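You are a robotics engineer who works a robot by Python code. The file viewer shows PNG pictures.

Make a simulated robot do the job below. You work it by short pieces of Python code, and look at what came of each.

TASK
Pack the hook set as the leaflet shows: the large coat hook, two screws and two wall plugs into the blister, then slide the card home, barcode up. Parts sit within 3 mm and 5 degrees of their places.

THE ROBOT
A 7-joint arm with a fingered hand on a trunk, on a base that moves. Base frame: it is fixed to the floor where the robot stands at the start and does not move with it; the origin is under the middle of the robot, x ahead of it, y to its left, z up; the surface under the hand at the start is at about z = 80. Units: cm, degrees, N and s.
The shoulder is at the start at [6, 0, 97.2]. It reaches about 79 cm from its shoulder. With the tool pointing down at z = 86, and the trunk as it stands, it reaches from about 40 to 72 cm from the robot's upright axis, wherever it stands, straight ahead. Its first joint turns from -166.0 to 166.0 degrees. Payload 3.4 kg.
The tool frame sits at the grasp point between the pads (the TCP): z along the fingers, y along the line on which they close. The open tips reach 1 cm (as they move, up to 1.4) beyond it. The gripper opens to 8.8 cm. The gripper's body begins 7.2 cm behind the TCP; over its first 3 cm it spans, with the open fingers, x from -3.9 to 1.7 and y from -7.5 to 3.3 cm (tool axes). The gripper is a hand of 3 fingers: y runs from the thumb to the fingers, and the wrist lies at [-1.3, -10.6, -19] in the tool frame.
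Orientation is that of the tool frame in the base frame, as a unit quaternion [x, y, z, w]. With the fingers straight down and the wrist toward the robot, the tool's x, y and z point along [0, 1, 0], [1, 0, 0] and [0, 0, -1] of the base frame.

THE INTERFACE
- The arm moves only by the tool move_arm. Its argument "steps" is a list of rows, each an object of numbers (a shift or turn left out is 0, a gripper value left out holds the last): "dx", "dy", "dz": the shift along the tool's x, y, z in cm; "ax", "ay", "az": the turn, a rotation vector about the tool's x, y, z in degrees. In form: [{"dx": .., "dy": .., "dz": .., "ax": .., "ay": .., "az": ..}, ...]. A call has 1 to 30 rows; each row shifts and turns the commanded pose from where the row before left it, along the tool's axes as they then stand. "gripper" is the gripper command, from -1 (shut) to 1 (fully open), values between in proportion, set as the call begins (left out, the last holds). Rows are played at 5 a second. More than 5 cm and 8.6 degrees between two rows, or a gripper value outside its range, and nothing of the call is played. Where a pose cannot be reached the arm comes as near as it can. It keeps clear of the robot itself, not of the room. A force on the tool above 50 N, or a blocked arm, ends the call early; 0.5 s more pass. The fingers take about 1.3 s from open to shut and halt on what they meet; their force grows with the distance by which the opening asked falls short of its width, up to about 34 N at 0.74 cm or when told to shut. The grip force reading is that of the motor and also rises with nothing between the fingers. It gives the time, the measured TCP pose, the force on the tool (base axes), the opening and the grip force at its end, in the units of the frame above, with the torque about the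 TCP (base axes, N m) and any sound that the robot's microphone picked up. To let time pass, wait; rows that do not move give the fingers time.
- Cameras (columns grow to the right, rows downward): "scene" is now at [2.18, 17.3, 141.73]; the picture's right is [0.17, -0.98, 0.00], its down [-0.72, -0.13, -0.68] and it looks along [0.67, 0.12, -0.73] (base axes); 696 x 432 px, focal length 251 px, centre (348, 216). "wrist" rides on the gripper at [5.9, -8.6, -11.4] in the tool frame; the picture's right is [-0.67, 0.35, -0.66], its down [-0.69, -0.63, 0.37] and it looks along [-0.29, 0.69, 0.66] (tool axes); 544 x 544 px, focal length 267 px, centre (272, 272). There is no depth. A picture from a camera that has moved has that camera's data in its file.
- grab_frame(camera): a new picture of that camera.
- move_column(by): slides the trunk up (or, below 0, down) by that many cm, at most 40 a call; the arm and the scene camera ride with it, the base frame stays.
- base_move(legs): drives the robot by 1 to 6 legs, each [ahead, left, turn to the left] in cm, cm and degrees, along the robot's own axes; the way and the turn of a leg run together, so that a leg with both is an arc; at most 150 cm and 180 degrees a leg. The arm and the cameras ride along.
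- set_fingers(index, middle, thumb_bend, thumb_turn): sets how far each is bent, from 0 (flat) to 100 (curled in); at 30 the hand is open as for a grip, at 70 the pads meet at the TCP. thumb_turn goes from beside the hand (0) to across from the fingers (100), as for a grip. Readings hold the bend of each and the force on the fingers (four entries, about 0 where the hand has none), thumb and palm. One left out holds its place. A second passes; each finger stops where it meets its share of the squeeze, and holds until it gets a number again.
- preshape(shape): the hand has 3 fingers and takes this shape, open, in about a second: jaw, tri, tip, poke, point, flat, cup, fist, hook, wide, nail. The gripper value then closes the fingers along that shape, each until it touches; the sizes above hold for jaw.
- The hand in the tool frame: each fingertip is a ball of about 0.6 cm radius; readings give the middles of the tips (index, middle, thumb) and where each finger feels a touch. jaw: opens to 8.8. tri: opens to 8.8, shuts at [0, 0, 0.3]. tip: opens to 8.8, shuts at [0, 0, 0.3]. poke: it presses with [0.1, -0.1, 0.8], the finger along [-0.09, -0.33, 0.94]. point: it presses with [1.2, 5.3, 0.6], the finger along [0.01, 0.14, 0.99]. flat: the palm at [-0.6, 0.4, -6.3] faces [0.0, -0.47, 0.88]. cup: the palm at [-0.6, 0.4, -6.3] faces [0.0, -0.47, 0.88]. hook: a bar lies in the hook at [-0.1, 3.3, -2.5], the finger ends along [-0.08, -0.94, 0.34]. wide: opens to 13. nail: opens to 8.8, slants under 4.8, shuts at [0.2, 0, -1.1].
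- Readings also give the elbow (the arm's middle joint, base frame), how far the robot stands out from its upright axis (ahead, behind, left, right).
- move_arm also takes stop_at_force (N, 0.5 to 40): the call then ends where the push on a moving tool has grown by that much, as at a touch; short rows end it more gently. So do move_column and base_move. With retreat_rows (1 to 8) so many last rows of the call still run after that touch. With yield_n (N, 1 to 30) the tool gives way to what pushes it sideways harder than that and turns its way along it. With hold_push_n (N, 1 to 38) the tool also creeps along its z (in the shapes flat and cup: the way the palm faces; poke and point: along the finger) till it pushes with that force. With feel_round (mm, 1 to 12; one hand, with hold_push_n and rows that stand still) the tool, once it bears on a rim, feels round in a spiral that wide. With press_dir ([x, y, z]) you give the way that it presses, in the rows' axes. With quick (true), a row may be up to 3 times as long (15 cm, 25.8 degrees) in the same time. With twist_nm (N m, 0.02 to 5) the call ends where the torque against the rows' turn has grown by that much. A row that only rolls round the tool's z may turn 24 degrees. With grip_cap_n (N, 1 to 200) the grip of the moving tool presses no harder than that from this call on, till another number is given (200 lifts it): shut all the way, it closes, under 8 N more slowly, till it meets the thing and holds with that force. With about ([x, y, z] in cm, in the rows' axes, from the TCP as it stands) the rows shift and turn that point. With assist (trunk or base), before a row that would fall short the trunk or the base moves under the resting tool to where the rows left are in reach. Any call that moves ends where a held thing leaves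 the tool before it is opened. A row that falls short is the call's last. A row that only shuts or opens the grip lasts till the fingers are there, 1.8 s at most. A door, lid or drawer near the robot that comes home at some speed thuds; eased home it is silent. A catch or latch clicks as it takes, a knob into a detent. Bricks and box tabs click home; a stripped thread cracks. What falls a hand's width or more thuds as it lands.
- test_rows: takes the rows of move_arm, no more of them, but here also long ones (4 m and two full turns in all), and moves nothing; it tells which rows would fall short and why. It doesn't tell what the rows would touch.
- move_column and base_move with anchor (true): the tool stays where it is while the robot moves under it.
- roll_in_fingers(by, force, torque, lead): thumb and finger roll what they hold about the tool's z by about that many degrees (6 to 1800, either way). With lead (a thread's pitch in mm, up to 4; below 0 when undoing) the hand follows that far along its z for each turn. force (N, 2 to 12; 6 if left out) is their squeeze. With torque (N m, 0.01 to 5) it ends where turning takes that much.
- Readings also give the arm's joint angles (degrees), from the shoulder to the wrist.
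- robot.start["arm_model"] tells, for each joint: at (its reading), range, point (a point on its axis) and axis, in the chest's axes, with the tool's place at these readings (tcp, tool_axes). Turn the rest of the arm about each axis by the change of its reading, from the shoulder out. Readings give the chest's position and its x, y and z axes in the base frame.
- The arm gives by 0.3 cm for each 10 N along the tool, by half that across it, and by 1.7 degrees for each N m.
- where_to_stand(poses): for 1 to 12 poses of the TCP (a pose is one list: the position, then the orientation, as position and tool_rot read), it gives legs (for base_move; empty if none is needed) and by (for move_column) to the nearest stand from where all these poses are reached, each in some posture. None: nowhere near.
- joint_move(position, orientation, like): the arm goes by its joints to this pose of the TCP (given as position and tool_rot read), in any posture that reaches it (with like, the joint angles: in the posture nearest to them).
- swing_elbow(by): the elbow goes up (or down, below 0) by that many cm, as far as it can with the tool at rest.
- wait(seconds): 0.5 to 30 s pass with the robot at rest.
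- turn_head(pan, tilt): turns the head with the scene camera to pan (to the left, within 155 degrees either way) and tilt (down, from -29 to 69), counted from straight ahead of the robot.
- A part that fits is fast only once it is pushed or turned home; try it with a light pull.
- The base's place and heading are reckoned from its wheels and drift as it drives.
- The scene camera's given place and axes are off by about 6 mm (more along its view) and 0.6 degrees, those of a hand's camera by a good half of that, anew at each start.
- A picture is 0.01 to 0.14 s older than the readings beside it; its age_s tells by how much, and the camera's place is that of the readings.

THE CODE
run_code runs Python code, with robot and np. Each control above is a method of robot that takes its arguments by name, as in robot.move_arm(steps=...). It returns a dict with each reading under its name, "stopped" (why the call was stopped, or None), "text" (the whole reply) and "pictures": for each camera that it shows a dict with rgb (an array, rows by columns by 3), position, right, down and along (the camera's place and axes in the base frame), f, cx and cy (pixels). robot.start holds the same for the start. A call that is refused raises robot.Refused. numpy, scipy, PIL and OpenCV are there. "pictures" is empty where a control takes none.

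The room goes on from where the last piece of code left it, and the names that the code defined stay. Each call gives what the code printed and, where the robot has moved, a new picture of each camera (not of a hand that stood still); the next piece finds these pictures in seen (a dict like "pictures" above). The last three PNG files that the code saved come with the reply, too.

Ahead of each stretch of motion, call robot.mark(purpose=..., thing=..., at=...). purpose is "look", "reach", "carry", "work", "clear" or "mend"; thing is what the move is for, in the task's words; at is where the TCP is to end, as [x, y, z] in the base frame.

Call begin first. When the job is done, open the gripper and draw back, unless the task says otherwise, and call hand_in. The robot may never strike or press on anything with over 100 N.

Request:
begin()

```text
The code runs in /workdir/runs/start0.
clock: 0.0
position: [49.99, -8.72, 108.67]
tool_rot: [0.707, 0.707, 0.0, 0.0]
wrist_force: [0.3, 0.4, 0.2]
torque: [0.0, 0.06, 0.02]
finger_gap: 8.77
grasp_force: 0.0
shape: jaw
bend: [30.0, 30.0, 30.0, 97.0]
finger forces: [0.0, 0.0, 0.0, 0.1, 0.0, 0.0]
fingertips: [[0.51, 4.9, 0.16], [-0.95, 4.98, 0.27], [-0.01, -4.97, 0.06]]
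joint angles: [0.6, 1.6, -16.5, 86.5, 12.6, 56.9, -20.4]
elbow: [10.25, -0.86, 122.97]
trunk travel left (down, up): [-44.5, 14.5]
robot x, y, heading: [0.27, -0.23, 0.1]
stands out: [56.5, 24.5, 24.8, 23.6]
chest position: [0.01, 0.03, 97.13]
chest axes: [[1.0, 0.0, 0.0004], [0.0, 1.0, -0.0004], [-0.0004, 0.0004, 1.0]]
head pan, tilt: [10.0, 47.1]
at 0 s; pictures: scene, wrist
```

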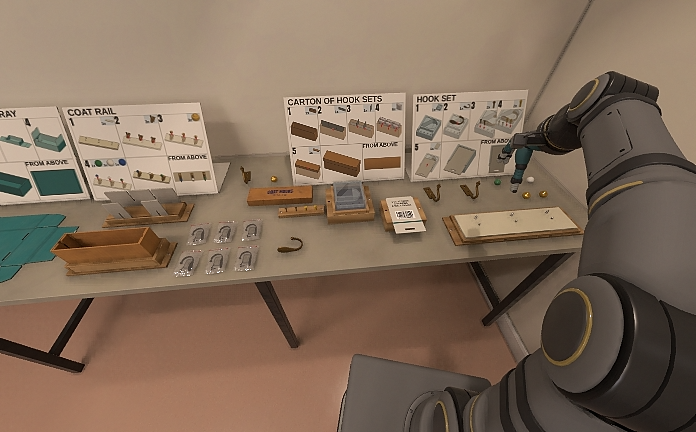

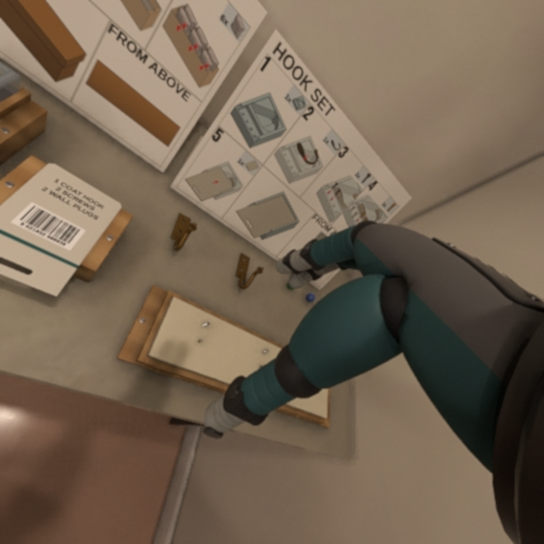

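```python
from PIL import Image
import numpy as np, cv2
print(robot.start.keys())
for k,v in robot.start['pictures'].items():
    print(k,{a:b for a,b in v.items() if a!='rgb'})
print(robot.start['arm_model'])
def crop(p,box,s,name):
    im=Image.fromarray(p['rgb']).crop(box)
    im=im.resize((im.width*s,im.height*s),Image.LANCZOS); im.save(name)
S=robot.start['pictures']
crop(S['scene'],(230,160,450,280),5,'a.png')
crop(S['scene'],(400,80,580,260),5,'b.png')
crop(S['wrist'],(160,20,420,290),4,'c.png')
```

```text
dict_keys(['stopped', 'text', 'clock', 'position', 'tool_rot', 'wrist_force', 'torque', 'finger_gap', 'grasp_force', 'shape', 'bend', 'finger forces', 'fingertips', 'joint angles', 'elbow', 'trunk travel left (down, up)', 'robot x, y, heading', 'stands out', 'chest position', 'chest axes', 'head pan, tilt', 'pictures', 'arm_model'])
scene {'position': array([  2.18,  17.3 , 141.73]), 'right': array([ 1.736e-01, -9.848e-01,  5.000e-04]), 'down': array([-0.7206, -0.1274, -0.6815]), 'along': array([ 0.6713,  0.118 , -0.7318]), 'f': 251.1, 'cx': 348.0, 'cy': 216.0, 'age_s': 0.031}
wrist {'position': array([ 41.52,  -2.76, 120.01]), 'right': array([ 0.3493, -0.6696,  0.6555]), 'down': array([-0.6285, -0.6863, -0.3661]), 'along': array([ 0.6949, -0.2842, -0.6605]), 'f': 267.3, 'cx': 272.0, 'cy': 272.0, 'age_s': 0.032}
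{'at': [0.57, 1.55, -16.46, 86.45, 12.56, 56.88, -20.43], 'range': [[-164.0, 164.0], [-84.0, 118.0], [-147.0, 147.0], [2.0, 147.0], [-164.0, 164.0], [-115.0, 115.0], [-172.0, 172.0]], 'point': [[6.03, -0.03, -15.32], [6.04, -0.04, 0.03], [6.25, -0.05, 7.84], [10.03, -1.06, 25.97], [19.42, -3.91, 29.75], [39.6, -10.08, 30.49], [43.81, -10.08, 24.9]], 'axis': [[-0.0004, 0.0004, -1.0], [0.0099, 1.0, 0.0004], [0.0275, -0.0007, 0.9996], [0.2927, 0.9562, -0.0074], [0.9557, -0.2923, 0.0354], [0.2788, 0.9371, 0.2102], [0.6015, 0.0002, -0.7989]], 'slides': [False, False, False, False, False, False, False], 'tcp': [50.19, -8.81, 11.51], 'tool_axes': [[0.0, 1.0, 0.0002], [1.0, 0.0, -0.0004], [-0.0004, 0.0002, -1.0]]}
at 0 s; pictures: a.png, b.png, c.png
```

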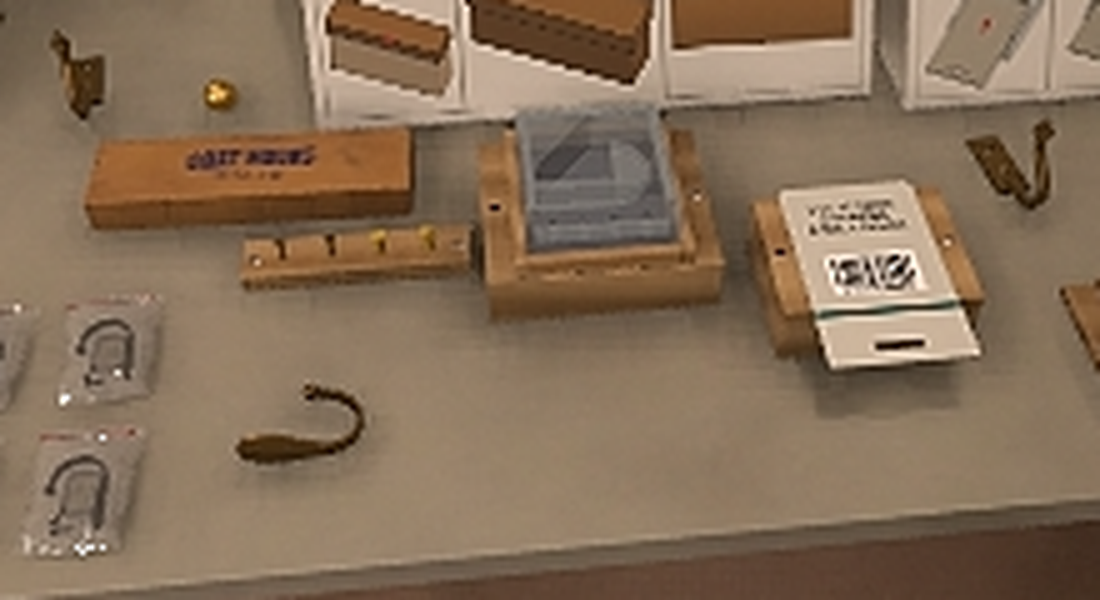

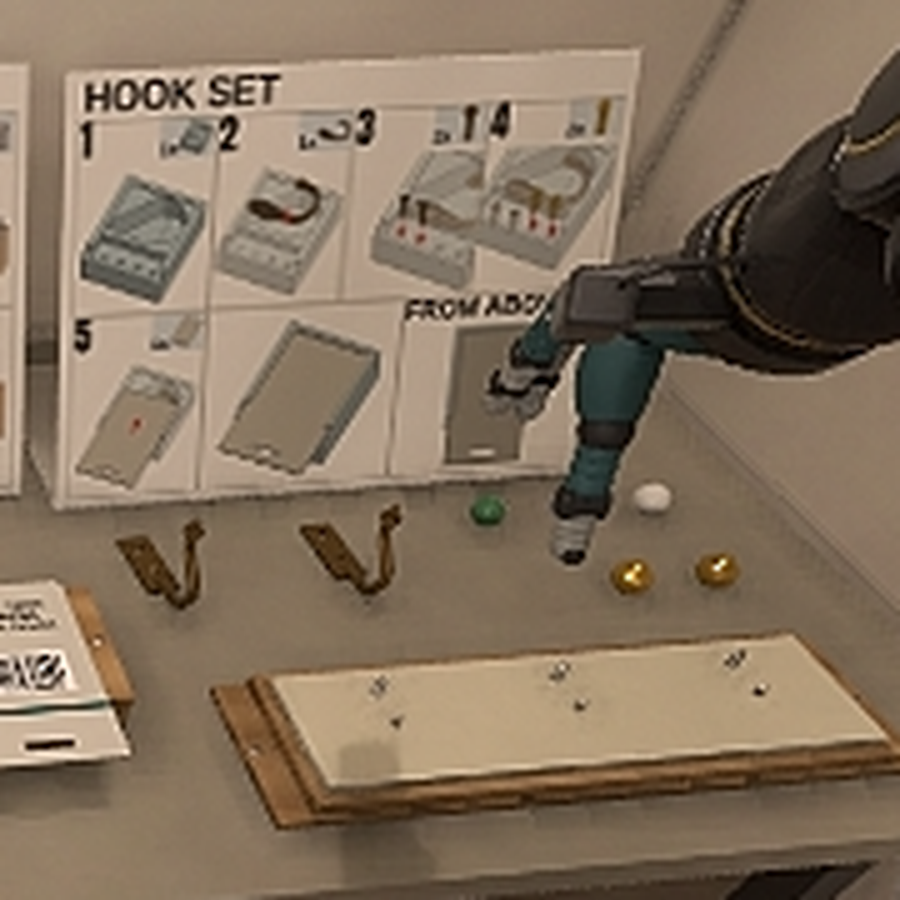

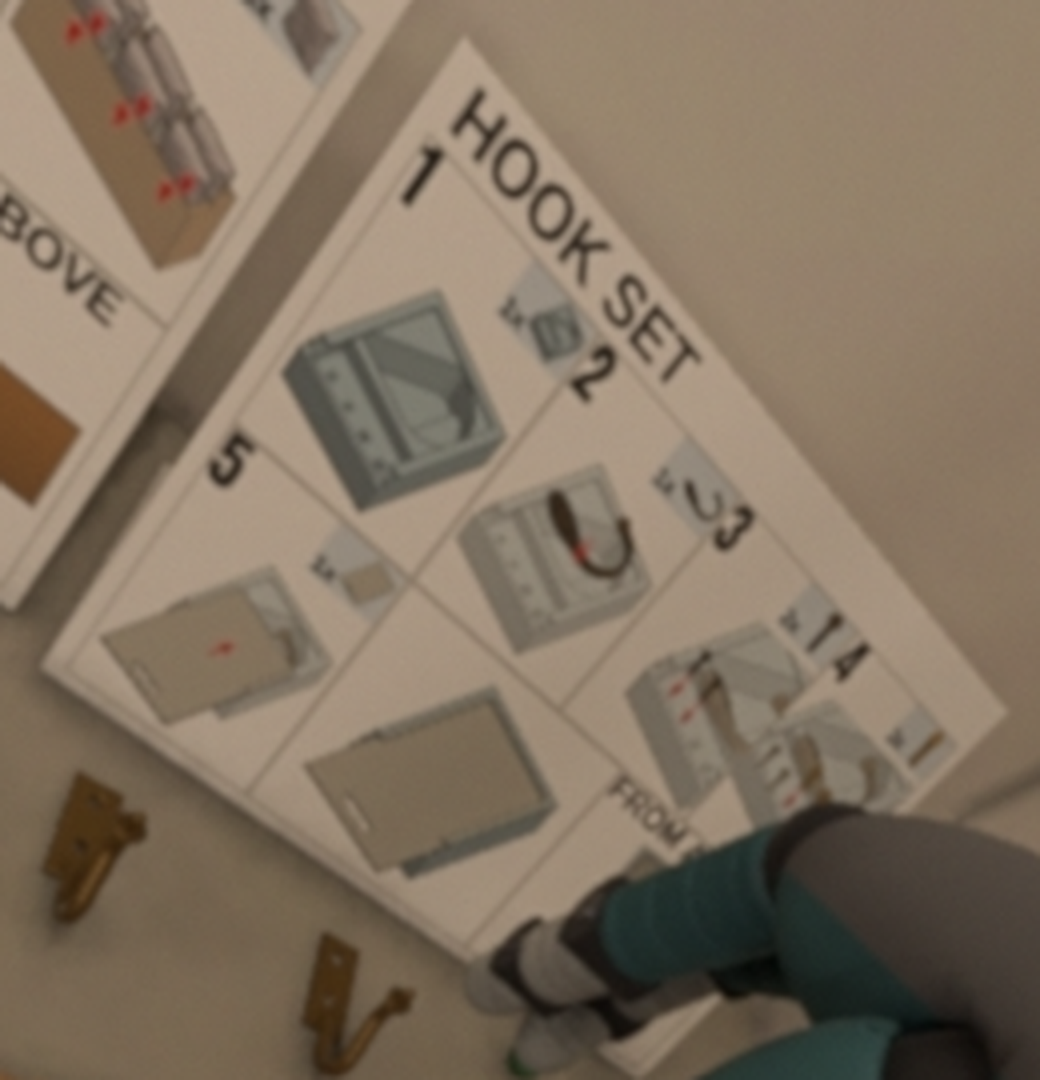

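```python
from scipy.spatial.transform import Rotation as Rot
def ray(p,u,v):
    d=np.array(p['along'])+np.array(p['right'])*(u-p['cx'])/p['f']+np.array(p['down'])*(v-p['cy'])/p['f']
    return np.array(p['position'],float),d/np.linalg.norm(d)
def onz(p,u,v,z):
    o,d=ray(p,u,v); return o+d*(z-o[2])/d[2]
def proj(p,X):
    X=np.atleast_2d(X)-np.array(p['position'])
    z=X@np.array(p['along'])
    return np.stack([p['cx']+p['f']*(X@np.array(p['right']))/z,p['cy']+p['f']*(X@np.array(p['down']))/z],-1)
def tri(obs):
    A=np.zeros((3,3));b=np.zeros(3)
    for p,u,v in obs:
        o,d=ray(p,u,v);M=np.eye(3)-np.outer(d,d);A+=M;b+=M@o
    X=np.linalg.solve(A,b)
    return X,[np.round(proj(p,X)[0]-[u,v],1) for p,u,v in obs]
def avg(cam,n=8):
    fr=[]
    for i in range(n):
        r=robot.grab_frame(camera=cam)
        p=r['pictures'][cam] if 'pictures' in r else r
        fr.append(p['rgb'].astype(float))
    q=dict(p); q['rgb']=np.clip(np.mean(fr,0),0,255).astype(np.uint8); return q
s0=avg('scene'); w0=avg('wrist')
print({a:b for a,b in s0.items() if a!='rgb'})
for n,(u,v,z) in dict(hook=(290,247,80.5),s1=(286,210,82),p2=(316,208,82),bl=(349,196,84),card=(405,215,84),edge1=(230,280,80),edge2=(450,261,80)).items():
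    print(n,onz(s0,u,v,z).round(1))
crop(s0,(265,170,445,270),7,'a.png')
crop(w0,(0,70,160,320),5,'b.png')
crop(s0,(410,85,535,185),9,'c.png')
```

```text
{'position': array([  2.18,  17.3 , 141.73]), 'right': array([ 1.736e-01, -9.848e-01,  5.000e-04]), 'down': array([-0.7206, -0.1274, -0.6815]), 'along': array([ 0.6713,  0.118 , -0.7318]), 'f': 251.1, 'cx': 348.0, 'cy': 216.0, 'age_s': 0.031}
hook [42.9 42.  80.5]
s1 [56.1 47.7 82. ]
p2 [58.7 38.1 82. ]
bl [64.3 27.9 84. ]
card [58.7  9.  84. ]
edge1 [29.9 54.7 80. ]
edge2 [46.5 -4.7 80. ]
at 0 s; pictures: a.png, b.png, c.png
```

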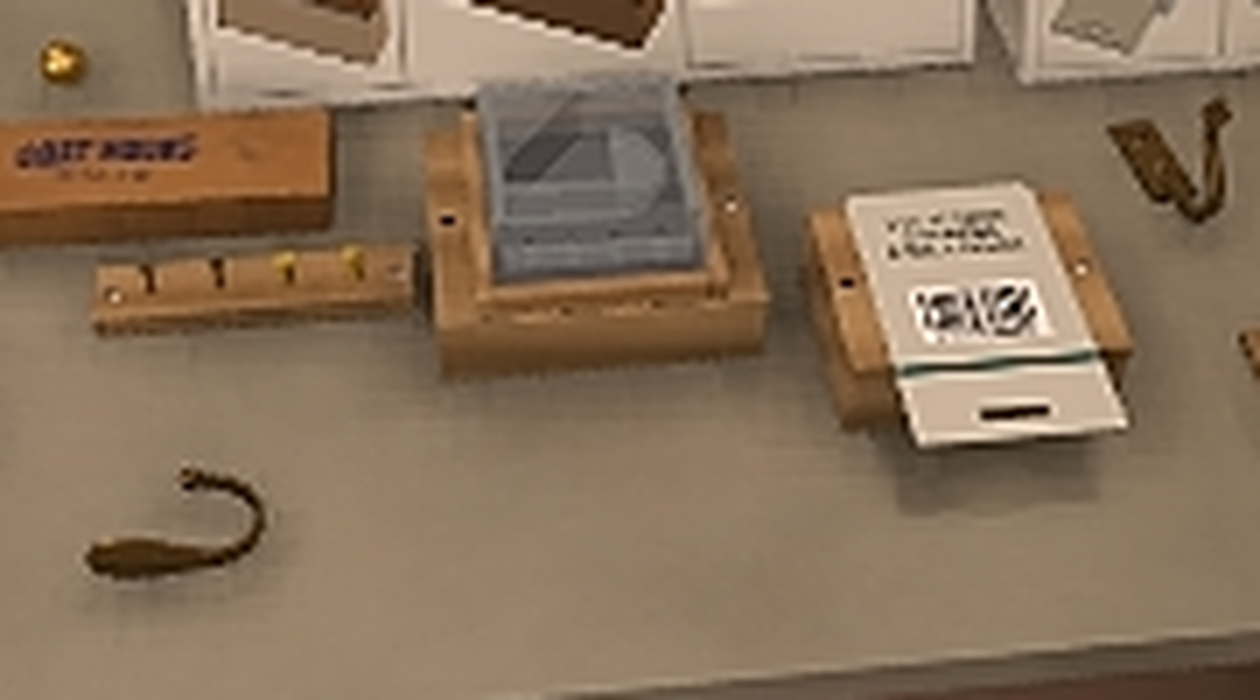

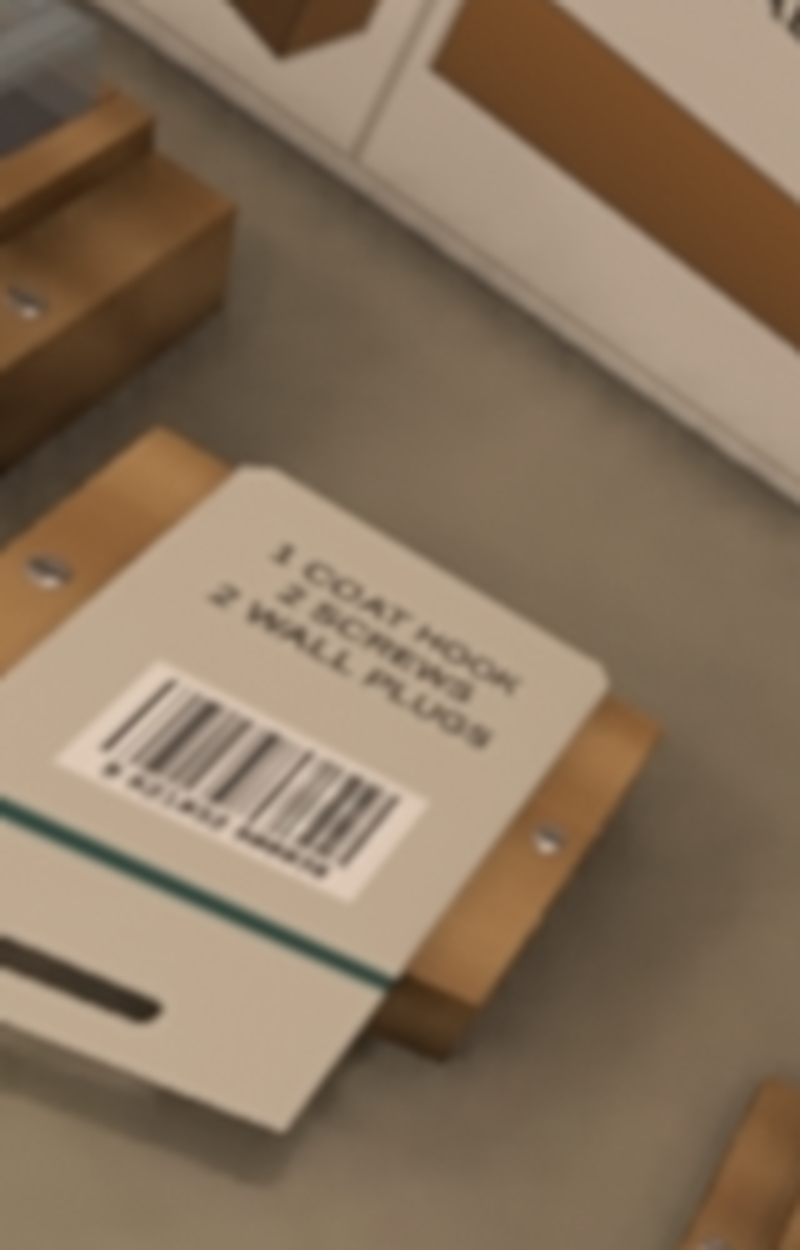

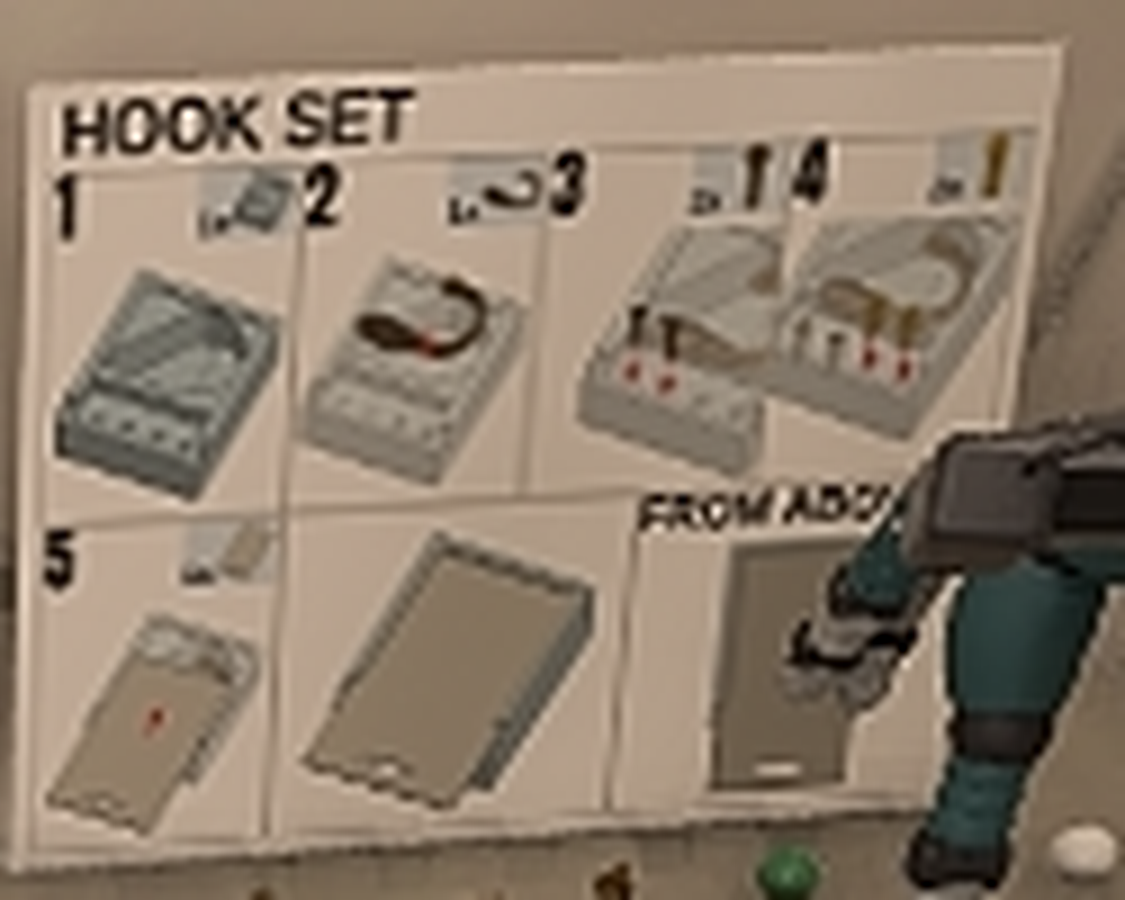

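```python
for n,a,b in [('card FL',(385.7,198.1),(50,162.4)),('card FR',(411.4,196),(122.4,204.4)),('card NR',(426.1,231.1),(57,297)),
              ('blk screwL',(265+848/7,170+283/7),(47/5,70+571/5)),('blk screwR',(265+1082/7,170+268/7),(547/5,70+839/5)),
              ('jig screwR',(265+731/7,170+205/7),(27/5,70+303/5)),('blk NR top',(265+1130/7,170+350/7),(480/5,70+1005/5))]:
    X,e=tri([(s0,*a),(w0,*b)]); print(n,X.round(2),e)
print('legs',onz(s0,295,346,0),onz(s0,487,322,0),onz(s0,78,370,0))
for z in (10,20,30,40): print(z,onz(s0,354,355,z),onz(s0,490,380,z))
crop(s0,(250,250,560,432),3,'a.png')
crop(w0,(0,130,380,544),2,'b.png')
```

```text
card FL [63.35 15.48 85.63] [array([0.3, 0.7]), array([ 0.3, -2. ])]
card FR [66.11  7.18 85.42] [array([0.3, 0.6]), array([ 0.2, -1.6])]
card NR [51.74  2.83 85.37] [array([0.6, 0.6]), array([-0.4, -2.2])]
blk screwL [58.01 14.92 85.42] [array([0.3, 0.6]), array([ 0.1, -2. ])]
blk screwR [60.95  4.6  85.33] [array([0.3, 0.4]), array([ 0. , -1.4])]
jig screwR [62.94 20.77 84.81] [array([0.1, 0.2]), array([ 0.1, -0.8])]
blk NR top [56.7   2.51 84.87] [array([0.4, 0.4]), array([-0.2, -1.4])]
legs [36.35873162 51.25892188  0.        ] [ 66.59216135 -49.57742382   0.        ] [  7.4396696  152.68309462   0.        ]
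10 [35.02806863 20.14405374 10.        ] [ 35.63582416 -41.15495181  10.        ]
20 [32.53447806 19.92815351 20.        ] [ 33.09609713 -36.7174697   20.        ]
30 [30.04088748 19.71225328 30.        ] [ 30.5563701  -32.27998759  30.        ]
40 [27.54729691 19.49635305 40.        ] [ 28.01664307 -27.84250548  40.        ]
at 0 s; pictures: a.png, b.png
```

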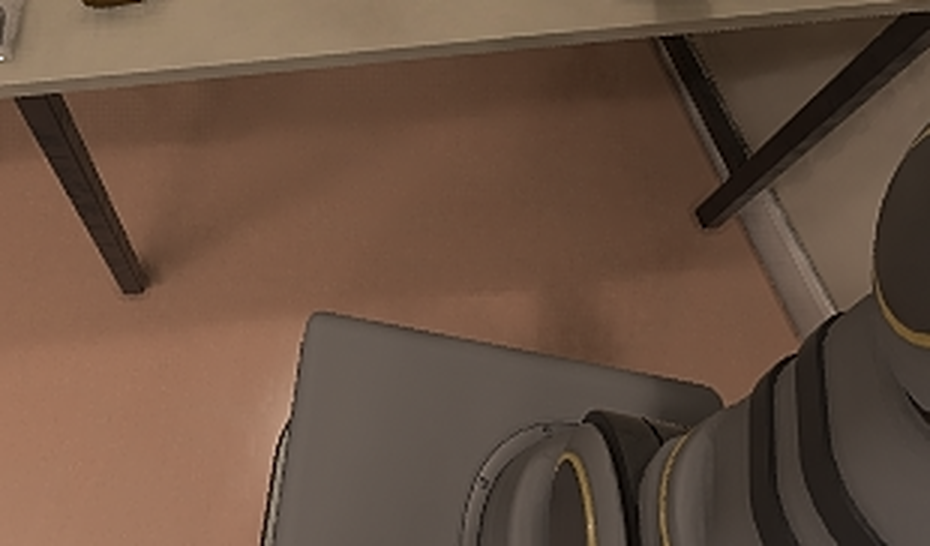

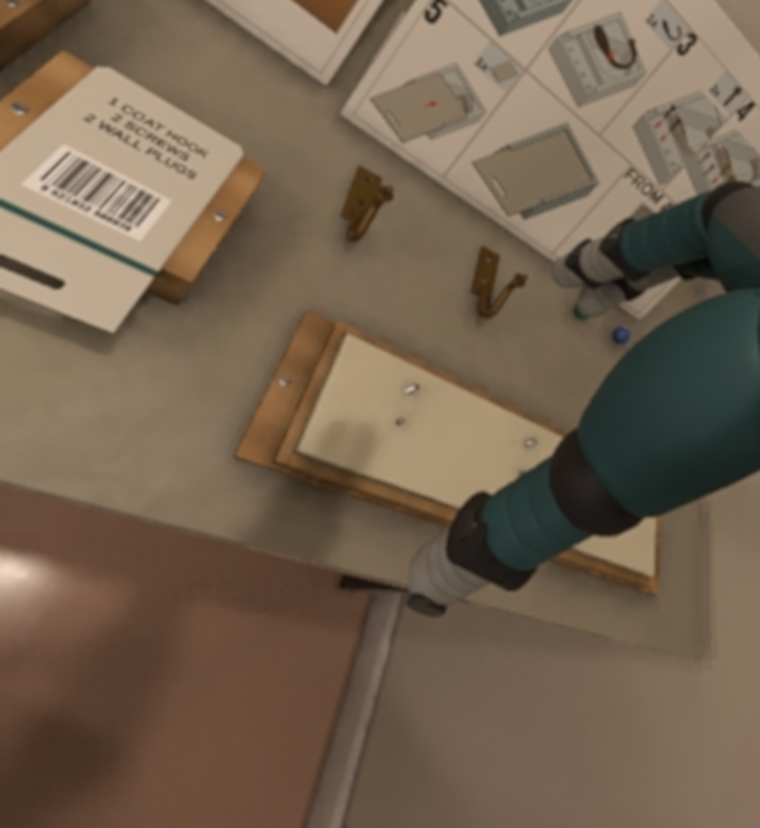

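```python
from scipy.optimize import least_squares
AM=robot.start['arm_model']
def fk(q):
    R=np.eye(3);t=np.zeros(3);pts=[]
    for i in range(7):
        p=np.array(AM['point'][i]);a=np.array(AM['axis'][i]);a=a/np.linalg.norm(a)
        pts.append(R@p+t)
        Ri=Rot.from_rotvec(a*np.radians(q[i]-AM['at'][i])).as_matrix()
        t=t+R@(p-Ri@p);R=R@Ri
    return R@np.array(AM['tcp'])+t,R@np.array(AM['tool_axes']).T,pts
lo=np.array(AM['range'])[:,0];hi=np.array(AM['range'])[:,1]
def ik(P,R,q0):
    q0=np.array(q0,float)
    def f(q):
        p,r,_=fk(q)
        return np.r_[p-P,20*Rot.from_matrix(r@R.T).as_rotvec(),0.002*(q-q0)]
    s=least_squares(f,np.clip(q0,lo+1,hi-1),bounds=(lo,hi))
    return s.x,np.linalg.norm(s.fun[:6])
TH=15.8
def Rz(a): return Rot.from_euler('z',a,degrees=True).as_matrix()
RD=np.array([[0,1,0],[1,0,0],[0,0,-1.]]).T
RH=np.array([[0,-1,0],[0,0,-1],[1,0,0.]]).T
print(np.linalg.det(RH))
def uv(X): return Rz(-TH)@np.array(X,float)
def xy(U): return Rz(TH)@np.array(U,float)
for n,X in dict(hook=[42.9,42,80.5],s1=onz(s0,286,209,83),p2=onz(s0,315.5,207.5,83),bl=onz(s0,349,196,87),blfront=onz(s0,350,205,88),NR=[51.74,2.83,85.3],FL=[63.35,15.48,85.3]).items(): print(n,uv(X).round(1))
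for st in [(3,14),(6,14),(9,14)]:
    print(st)
    for n,U,R in [('hook',(52.8,28.5,80.5),RD),('s1',(66,29.5,83),RD),('s1 up',(66,29.5,93),RD),('bl',(66,9.5,87),RD),('bl up',(66,9.5,95),RD),('tab pre',(47,-7,85.3),RH),('tab',(52,-7,85.3),RH),('ins0',(44,9.5,88.5),RH),('ins1',(56,9.5,88.5),RH)]:
        P=np.array(U)-[st[0],st[1],97.13]
        q,e=ik(P,R,AM['at']); print('  ',n,q.round(0),round(e,2),(fk(q)[2][3]+[0,0,97.13]).round(0))
```

```text
1.0
hook [52.7 28.7 80.5]
s1 [66.4 30.4 83. ]
p2 [66.1 20.8 83. ]
bl [66.2  9.7 87. ]
blfront [61.1  9.9 88. ]
NR [ 50.6 -11.4  85.3]
FL [65.2 -2.4 85.3]
(3, 14)
   hook [-60.  27. -42. 117.  17.   8.  10.] 0.0 [ 15.  11. 119.]
   s1 [-33.  44. -24.  78.  10.  25.  13.] 0.0 [ 24.  10. 114.]
   s1 up [-30.  36. -21.  70.   3.  40.  16.] 0.0 [ 22.   8. 116.]
   bl [  0.  34.  -9.  83.  20.  28. -21.] 0.0 [ 24.  -1. 117.]
   bl up [ -2.  30. -13.  75.  17.  40. -16.] 0.0 [ 22.  -0. 118.]
   tab pre [ 21.  15. -25. 138. 110.  43.  37.] 0.0 [ 15.  -5. 121.]
   tab [ 20.  21. -20. 129. 113.  39.  41.] 0.0 [ 17.  -5. 120.]
   ins0 [ 47. -13.  32. 147.  86.  18.  87.] 5.41 [  5.   3. 123.]
   ins1 [-18.  10. -26. 136. 155.  19.  23.] 0.01 [ 14.   1. 122.]
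(6, 14)
   hook [-70.  24. -51. 124.  19.   6.  10.] 0.0 [ 13.  11. 120.]
   s1 [-38.  38. -27.  88.  10.  21.  14.] 0.0 [ 22.  10. 116.]
   s1 up [-34.  29. -21.  81.  -1.  36.  19.] 0.0 [ 20.   7. 118.]
   bl [  1.  28.  -9.  92.  20.  24. -23.] 0.0 [ 21.  -1. 119.]
   bl up [ -2.  23. -13.  85.  16.  37. -18.] 0.0 [ 19.  -0. 120.]
   tab pre [ 22.  12. -29. 142. 107.  45.  35.] 0.0 [ 13.  -5. 122.]
   tab [ 21.  17. -23. 134. 112.  41.  39.] 0.0 [ 16.  -5. 121.]
   ins0 [ 54. -19.  34. 147.  68.  28. 104.] 7.41 [  4.   6. 123.]
   ins1 [-10.   4. -18. 143. 160.  20.  15.] 0.01 [ 11.  -0. 123.]
(9, 14)
   hook [-84.  23. -61. 131.  22.   5.   9.] 0.01 [ 10.  11. 121.]
   s1 [-44.  34. -30.  97.   9.  18.  15.] 0.0 [ 19.  10. 117.]
   s1 up [-36.  22. -21.  90.  -7.  34.  24.] 0.0 [ 17.   7. 120.]
   bl [  1.  22.  -8. 101.  21.  21. -25.] 0.0 [ 19.  -1. 120.]
   bl up [ -3.  16. -13.  94.  15.  34. -18.] 0.0 [ 17.  -0. 121.]
   tab pre [ 24.  10. -33. 146. 103.  47.  33.] 0.0 [ 12.  -5. 122.]
   tab [ 22.  14. -26. 139. 110.  44.  36.] 0.0 [ 14.  -5. 122.]
   ins0 [-111.   28. -139.  147.   66.   45.  103.] 9.23 [  5.  10. 121.]
   ins1 [ 12.  -1.   3. 147. 157.  18.  16.] 0.84 [  9.  -0. 123.]
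at 0 s; pictures: none, as the robot has not moved
```

```python
robot.mark(purpose="reach",thing="large coat hook",at=[float(v) for v in xy((54,9.3,108.7)).round(1)])
r=robot.base_move(legs=[[1.3,18.6,15.7]])
print(r['text'])
s1=avg('scene'); w1=avg('wrist')
print({a:b for a,b in w1.items() if a!='rgb'})
crop(w1,(60,150,300,390),5,'a.png')
```

```text
clock: 1.6
position: [49.31, 24.5, 108.59]
tool_rot: [0.602, 0.799, 0.0, 0.001]
wrist_force: [-0.6, -0.6, -0.3]
torque: [0.01, -0.02, 0.0]
finger_gap: 8.78
grasp_force: 0.0
shape: jaw
bend: [30.0, 30.0, 30.0, 97.0]
finger forces: [0.0, 0.0, 0.0, 0.0, 0.1, 0.1]
fingertips: [[0.51, 4.9, 0.16], [-0.95, 4.98, 0.27], [-0.01, -4.97, 0.06]]
joint angles: [0.6, 1.6, -16.5, 86.5, 12.6, 56.8, -20.5]
elbow: [8.56, 20.86, 123.13]
trunk travel left (down, up): [-44.5, 14.5]
robot x, y, heading: [-1.23, 18.78, 16.0]
stands out: [56.5, 27.8, 27.7, 27.9]
chest position: [-1.34, 19.16, 97.12]
chest axes: [[0.9612, 0.2759, 0.0004], [-0.2759, 0.9612, 0.0003], [-0.0003, -0.0004, 1.0]]
head pan, tilt: [10.0, 47.1]
{'position': array([ 39.56,  27.76, 120.09]), 'right': array([ 0.5191, -0.548 ,  0.6558]), 'down': array([-0.4175, -0.8322, -0.3648]), 'along': array([ 0.7458, -0.0845, -0.6609]), 'f': 267.3, 'cx': 272.0, 'cy': 272.0, 'age_s': 0.045}
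at 2 s; pictures: scene, wrist, a.png
```

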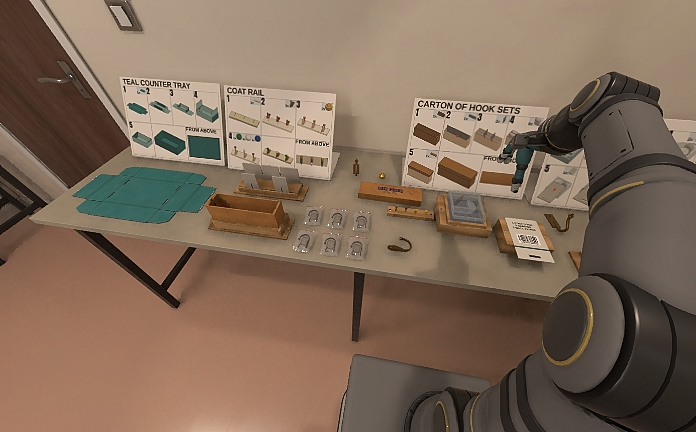

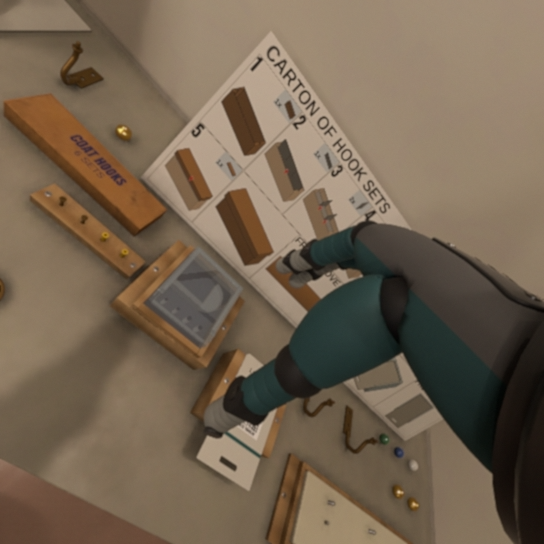

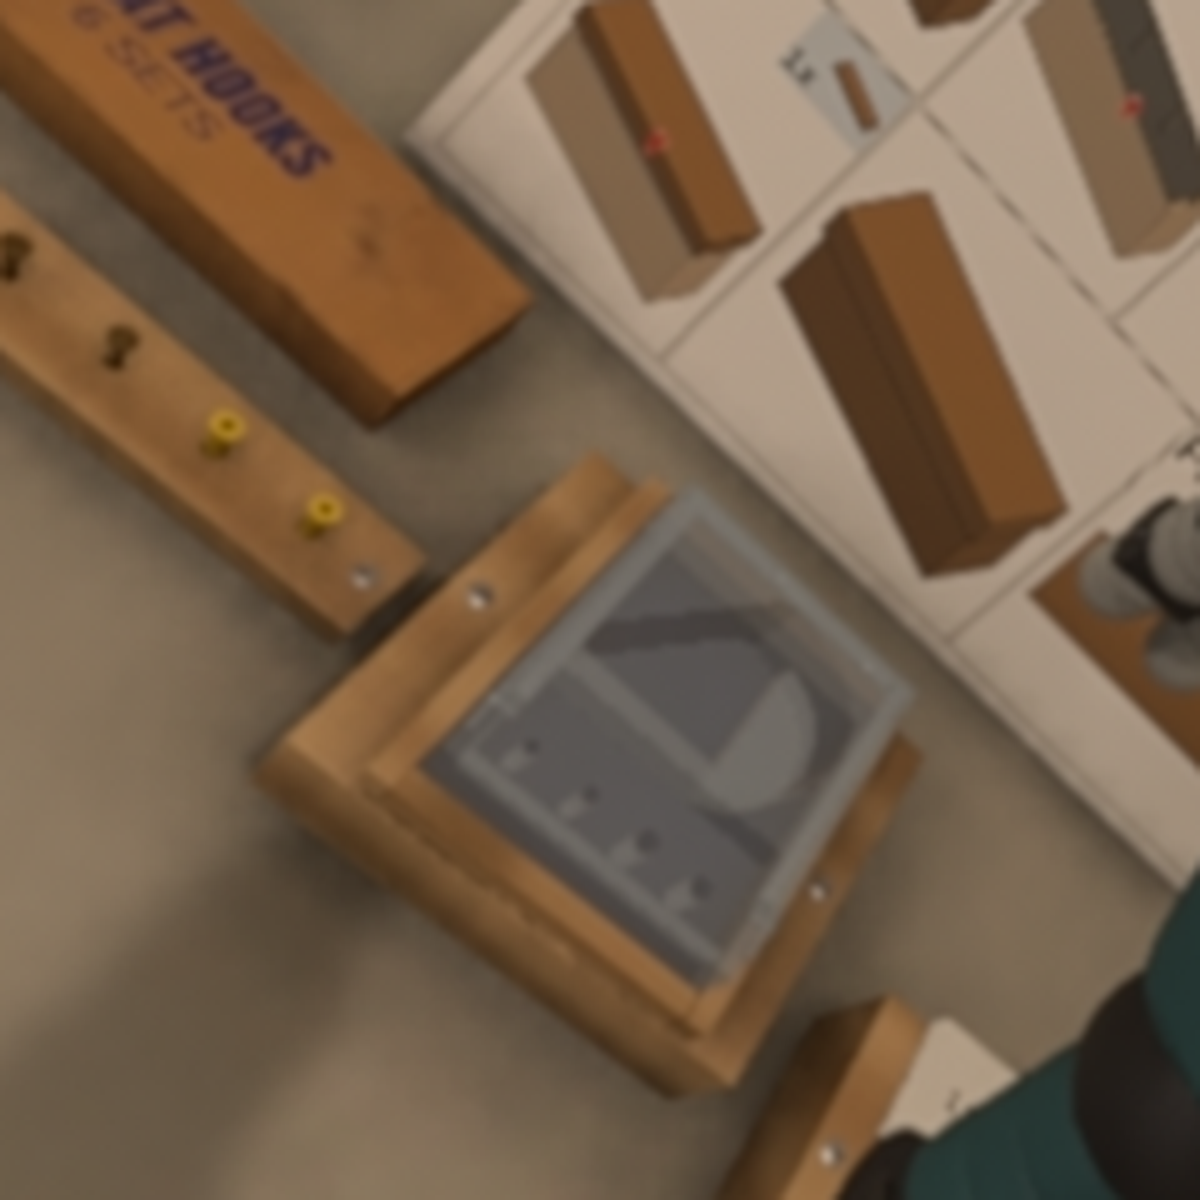

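```python
from PIL import ImageDraw
def top(p,u0,u1,v0,v1,z,s=60,name=None,grid=True,gain=None):
    H=int((u1-u0)*s);W=int((v1-v0)*s)
    uu,vv=np.meshgrid(u1-(np.arange(H)+.5)/s,v1-(np.arange(W)+.5)/s,indexing='ij')
    X=np.stack([uu.ravel(),vv.ravel(),np.full(uu.size,z)],1)@Rz(TH).T
    px=proj(p,X).astype(np.float32)-0.5
    im=cv2.remap(p['rgb'],px[:,0].reshape(H,W),px[:,1].reshape(H,W),cv2.INTER_CUBIC)
    if gain: im=np.clip((im.astype(float)-gain[0])*255/(gain[1]-gain[0]),0,255).astype(np.uint8)
    im=Image.fromarray(im)
    if grid:
        d=ImageDraw.Draw(im)
        for u in range(int(np.ceil(u0)),int(u1)+1):
            d.text((0,(u1-u)*s-5),str(u),fill=(255,255,0))
            for v in range(int(np.ceil(v0)),int(v1)+1):
                x,y=(v1-v)*s,(u1-u)*s; d.line([x-2,y,x+2,y],fill=(0,255,255));d.line([x,y-2,x,y+2],fill=(0,255,255))
        for v in range(int(np.ceil(v0)),int(v1)+1): d.text(((v1-v)*s-5,0),str(v),fill=(255,255,0))
    if name: im.save(name)
    return im
def side(ims,name):
    W=sum(i.width for i in ims);H=max(i.height for i in ims);o=Image.new('RGB',(W,H));x=0
    for i in ims:o.paste(i,(x,0));x+=i.width
    o.save(name)
side([top(s0,48,58,23,35,80.5,50),top(s1,48,58,23,35,80.5,50)],'a.png')
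top(w1,58,74,2,18,88,60,'b.png',gain=(40,180))
crop(s1,(380,180,560,270),7,'c.png')
```

```text
at 2 s; pictures: a.png, b.png, c.png
```

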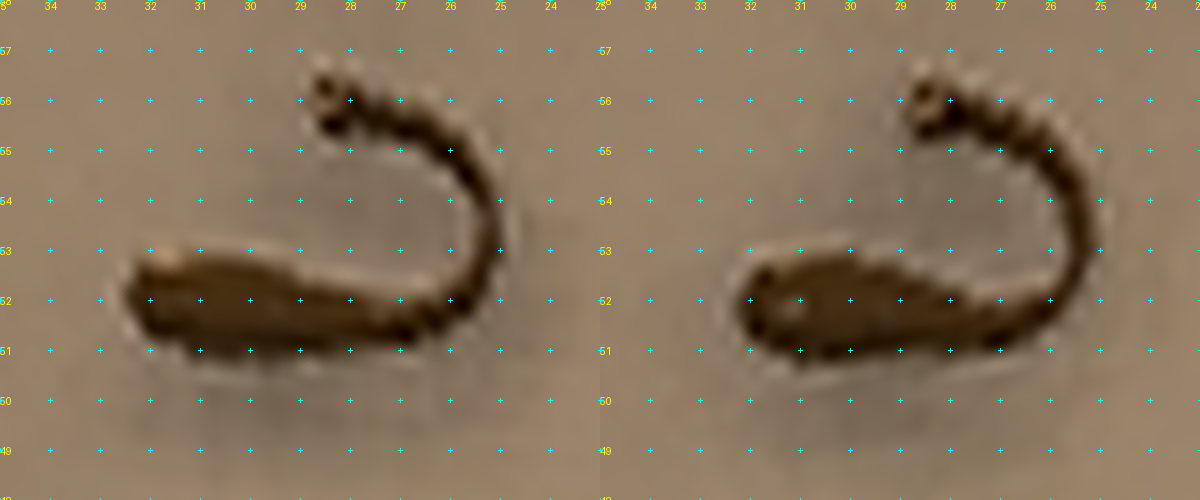

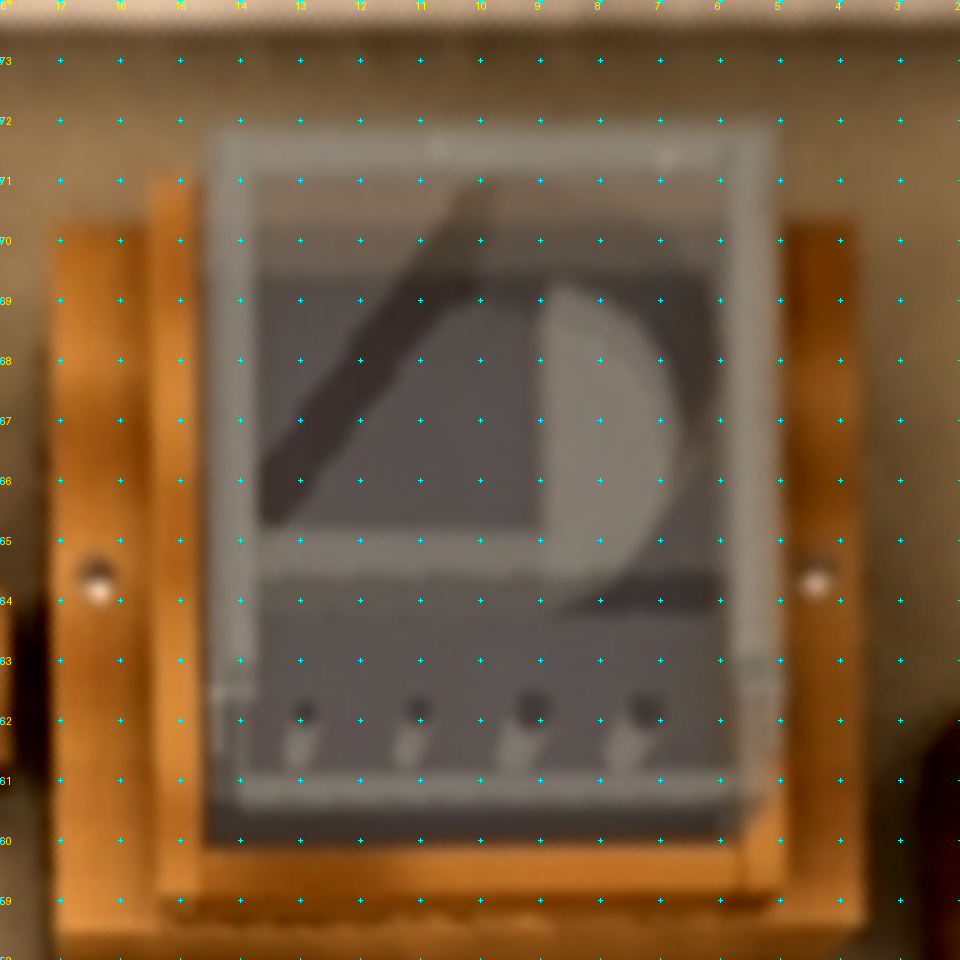

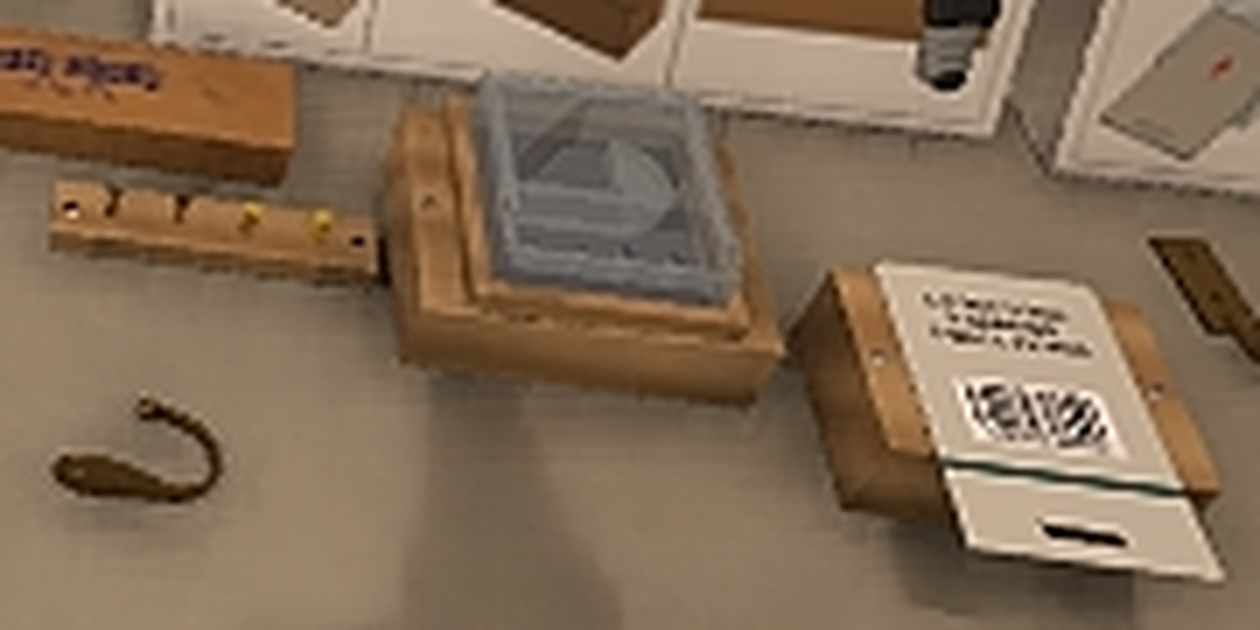

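```python
last=r
def pose(r=None):
    r=r or last
    return uv(r['position']),Rz(-TH)@Rot.from_quat(r['tool_rot']).as_matrix()
def rows_from(P0,R0,seq):
    rows=[]
    for P,R in seq:
        d=R0.T@(P-P0);a=Rot.from_matrix(R0.T@R).as_rotvec(degrees=True)
        rows.append(dict(dx=float(d[0]),dy=float(d[1]),dz=float(d[2]),ax=float(a[0]),ay=float(a[1]),az=float(a[2])))
        P0,R0=P,R
    return rows
from scipy.spatial.transform import Slerp
def path(P0,R0,way,R1=None,step=2.5,astep=6,n=None,rr=(0,1),ease=True,blend=3.0):
    pts=[np.array(P0,float)]+[np.array(w,float) for w in way]
    dense=[pts[0]]
    for i in range(1,len(pts)-1):
        a,b,c=pts[i-1],pts[i],pts[i+1]
        la,lc=np.linalg.norm(b-a),np.linalg.norm(c-b)
        p=b+(a-b)/la*min(blend,la/2);q=b+(c-b)/lc*min(blend,lc/2)
        for t in np.linspace(0,1,12): dense.append((1-t)**2*p+2*t*(1-t)*b+t*t*q)
    dense.append(pts[-1]);dense=np.array(dense)
    s=np.r_[0,np.cumsum(np.linalg.norm(np.diff(dense,axis=0),axis=1)+1e-9)]
    R1=R0 if R1 is None else R1
    ang=np.degrees(Rot.from_matrix(R0.T@R1).magnitude())
    if n is None: n=int(min(30,max(1,np.ceil(max(s[-1]/step,ang/astep/(rr[1]-rr[0]))))))
    t=np.arange(1,n+1)/n
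    if ease and n>2: t=0.55*t+0.45*(3*t*t-2*t**3)
    sl=Slerp([0,1],Rot.from_matrix([R0,R1]))
    return [(np.array([np.interp(x*s[-1],s,dense[:,k]) for k in range(3)]),sl(np.clip((x-rr[0])/(rr[1]-rr[0]),0,1)).as_matrix()) for x in t]
def show(r):
    P,R=pose(r)
    print('t',r['clock'],'uvz',P.round(2),'rot vs down',Rot.from_matrix(R@RD.T).as_rotvec(degrees=True).round(1),'F',uv(r['wrist_force']).round(1),'T',r.get('torque'),'gap',r['finger_gap'],'grip',r['grasp_force'],'stopped',r['stopped'])
    print('  tips',r['fingertips'],'ff',r['finger forces'],'q',r['joint angles'])
    known=('clock','position','tool_rot','wrist_force','torque','finger_gap','grasp_force','shape','bend','finger forces','fingertips','joint angles','elbow','trunk travel','robot x','stands out','chest','head pan')
    for l in r['text'].split('\n'):
        if not l.startswith(known): print('  >>',l)
def go(way,R1=None,step=2.5,astep=6,n=None,rr=(0,1),ease=True,blend=3.0,extra=0,**kw):
    global last
    P0,R0=pose()
    rows=rows_from(P0,R0,path(P0,R0,way,R1,step,astep,n,rr,ease,blend))+[dict(dx=0.0)]*extra
    last=robot.move_arm(steps=rows,**kw); show(last); return last
def mark(purpose,thing,U): robot.mark(purpose=purpose,thing=thing,at=[float(v) for v in xy(U).round(1)])
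print(pose())
mark('look','blister',(61.5,9.5,94))
go([(61.5,9.5,94)],RD)
w2=avg('wrist'); r2=last
crop(w2,(100,170,340,410),5,'a.png')
top(w2,58,74,2,18,88,60,'b.png',gain=(40,180))
```

```text
(array([ 54.11783531,  10.14820186, 108.59      ]), array([[-0.00363288,  0.99999267,  0.00120882],
       [ 0.99999213,  0.0036348 , -0.00159233],
       [-0.00159671,  0.00120303, -0.999998  ]]))
t 3.5 uvz [61.63  9.51 93.95] rot vs down [-0.1 -0.1  0.2] F [-0.1  0.2 -0.5] T [0.0, 0.0, 0.0] gap 8.78 grip 0.0 stopped None
  tips [[0.51, 4.9, 0.16], [-0.95, 4.98, 0.27], [-0.01, -4.97, 0.06]] ff [0.1, 0.1, 0.0, 0.1, 0.1, 0.1] q [3.7, 20.3, -13.5, 90.5, 23.6, 35.6, -29.9]
  >> joints allow a turn about the tool's z of: [110.0, -80.0]
at 3 s; pictures: scene, wrist, a.png, b.png
```

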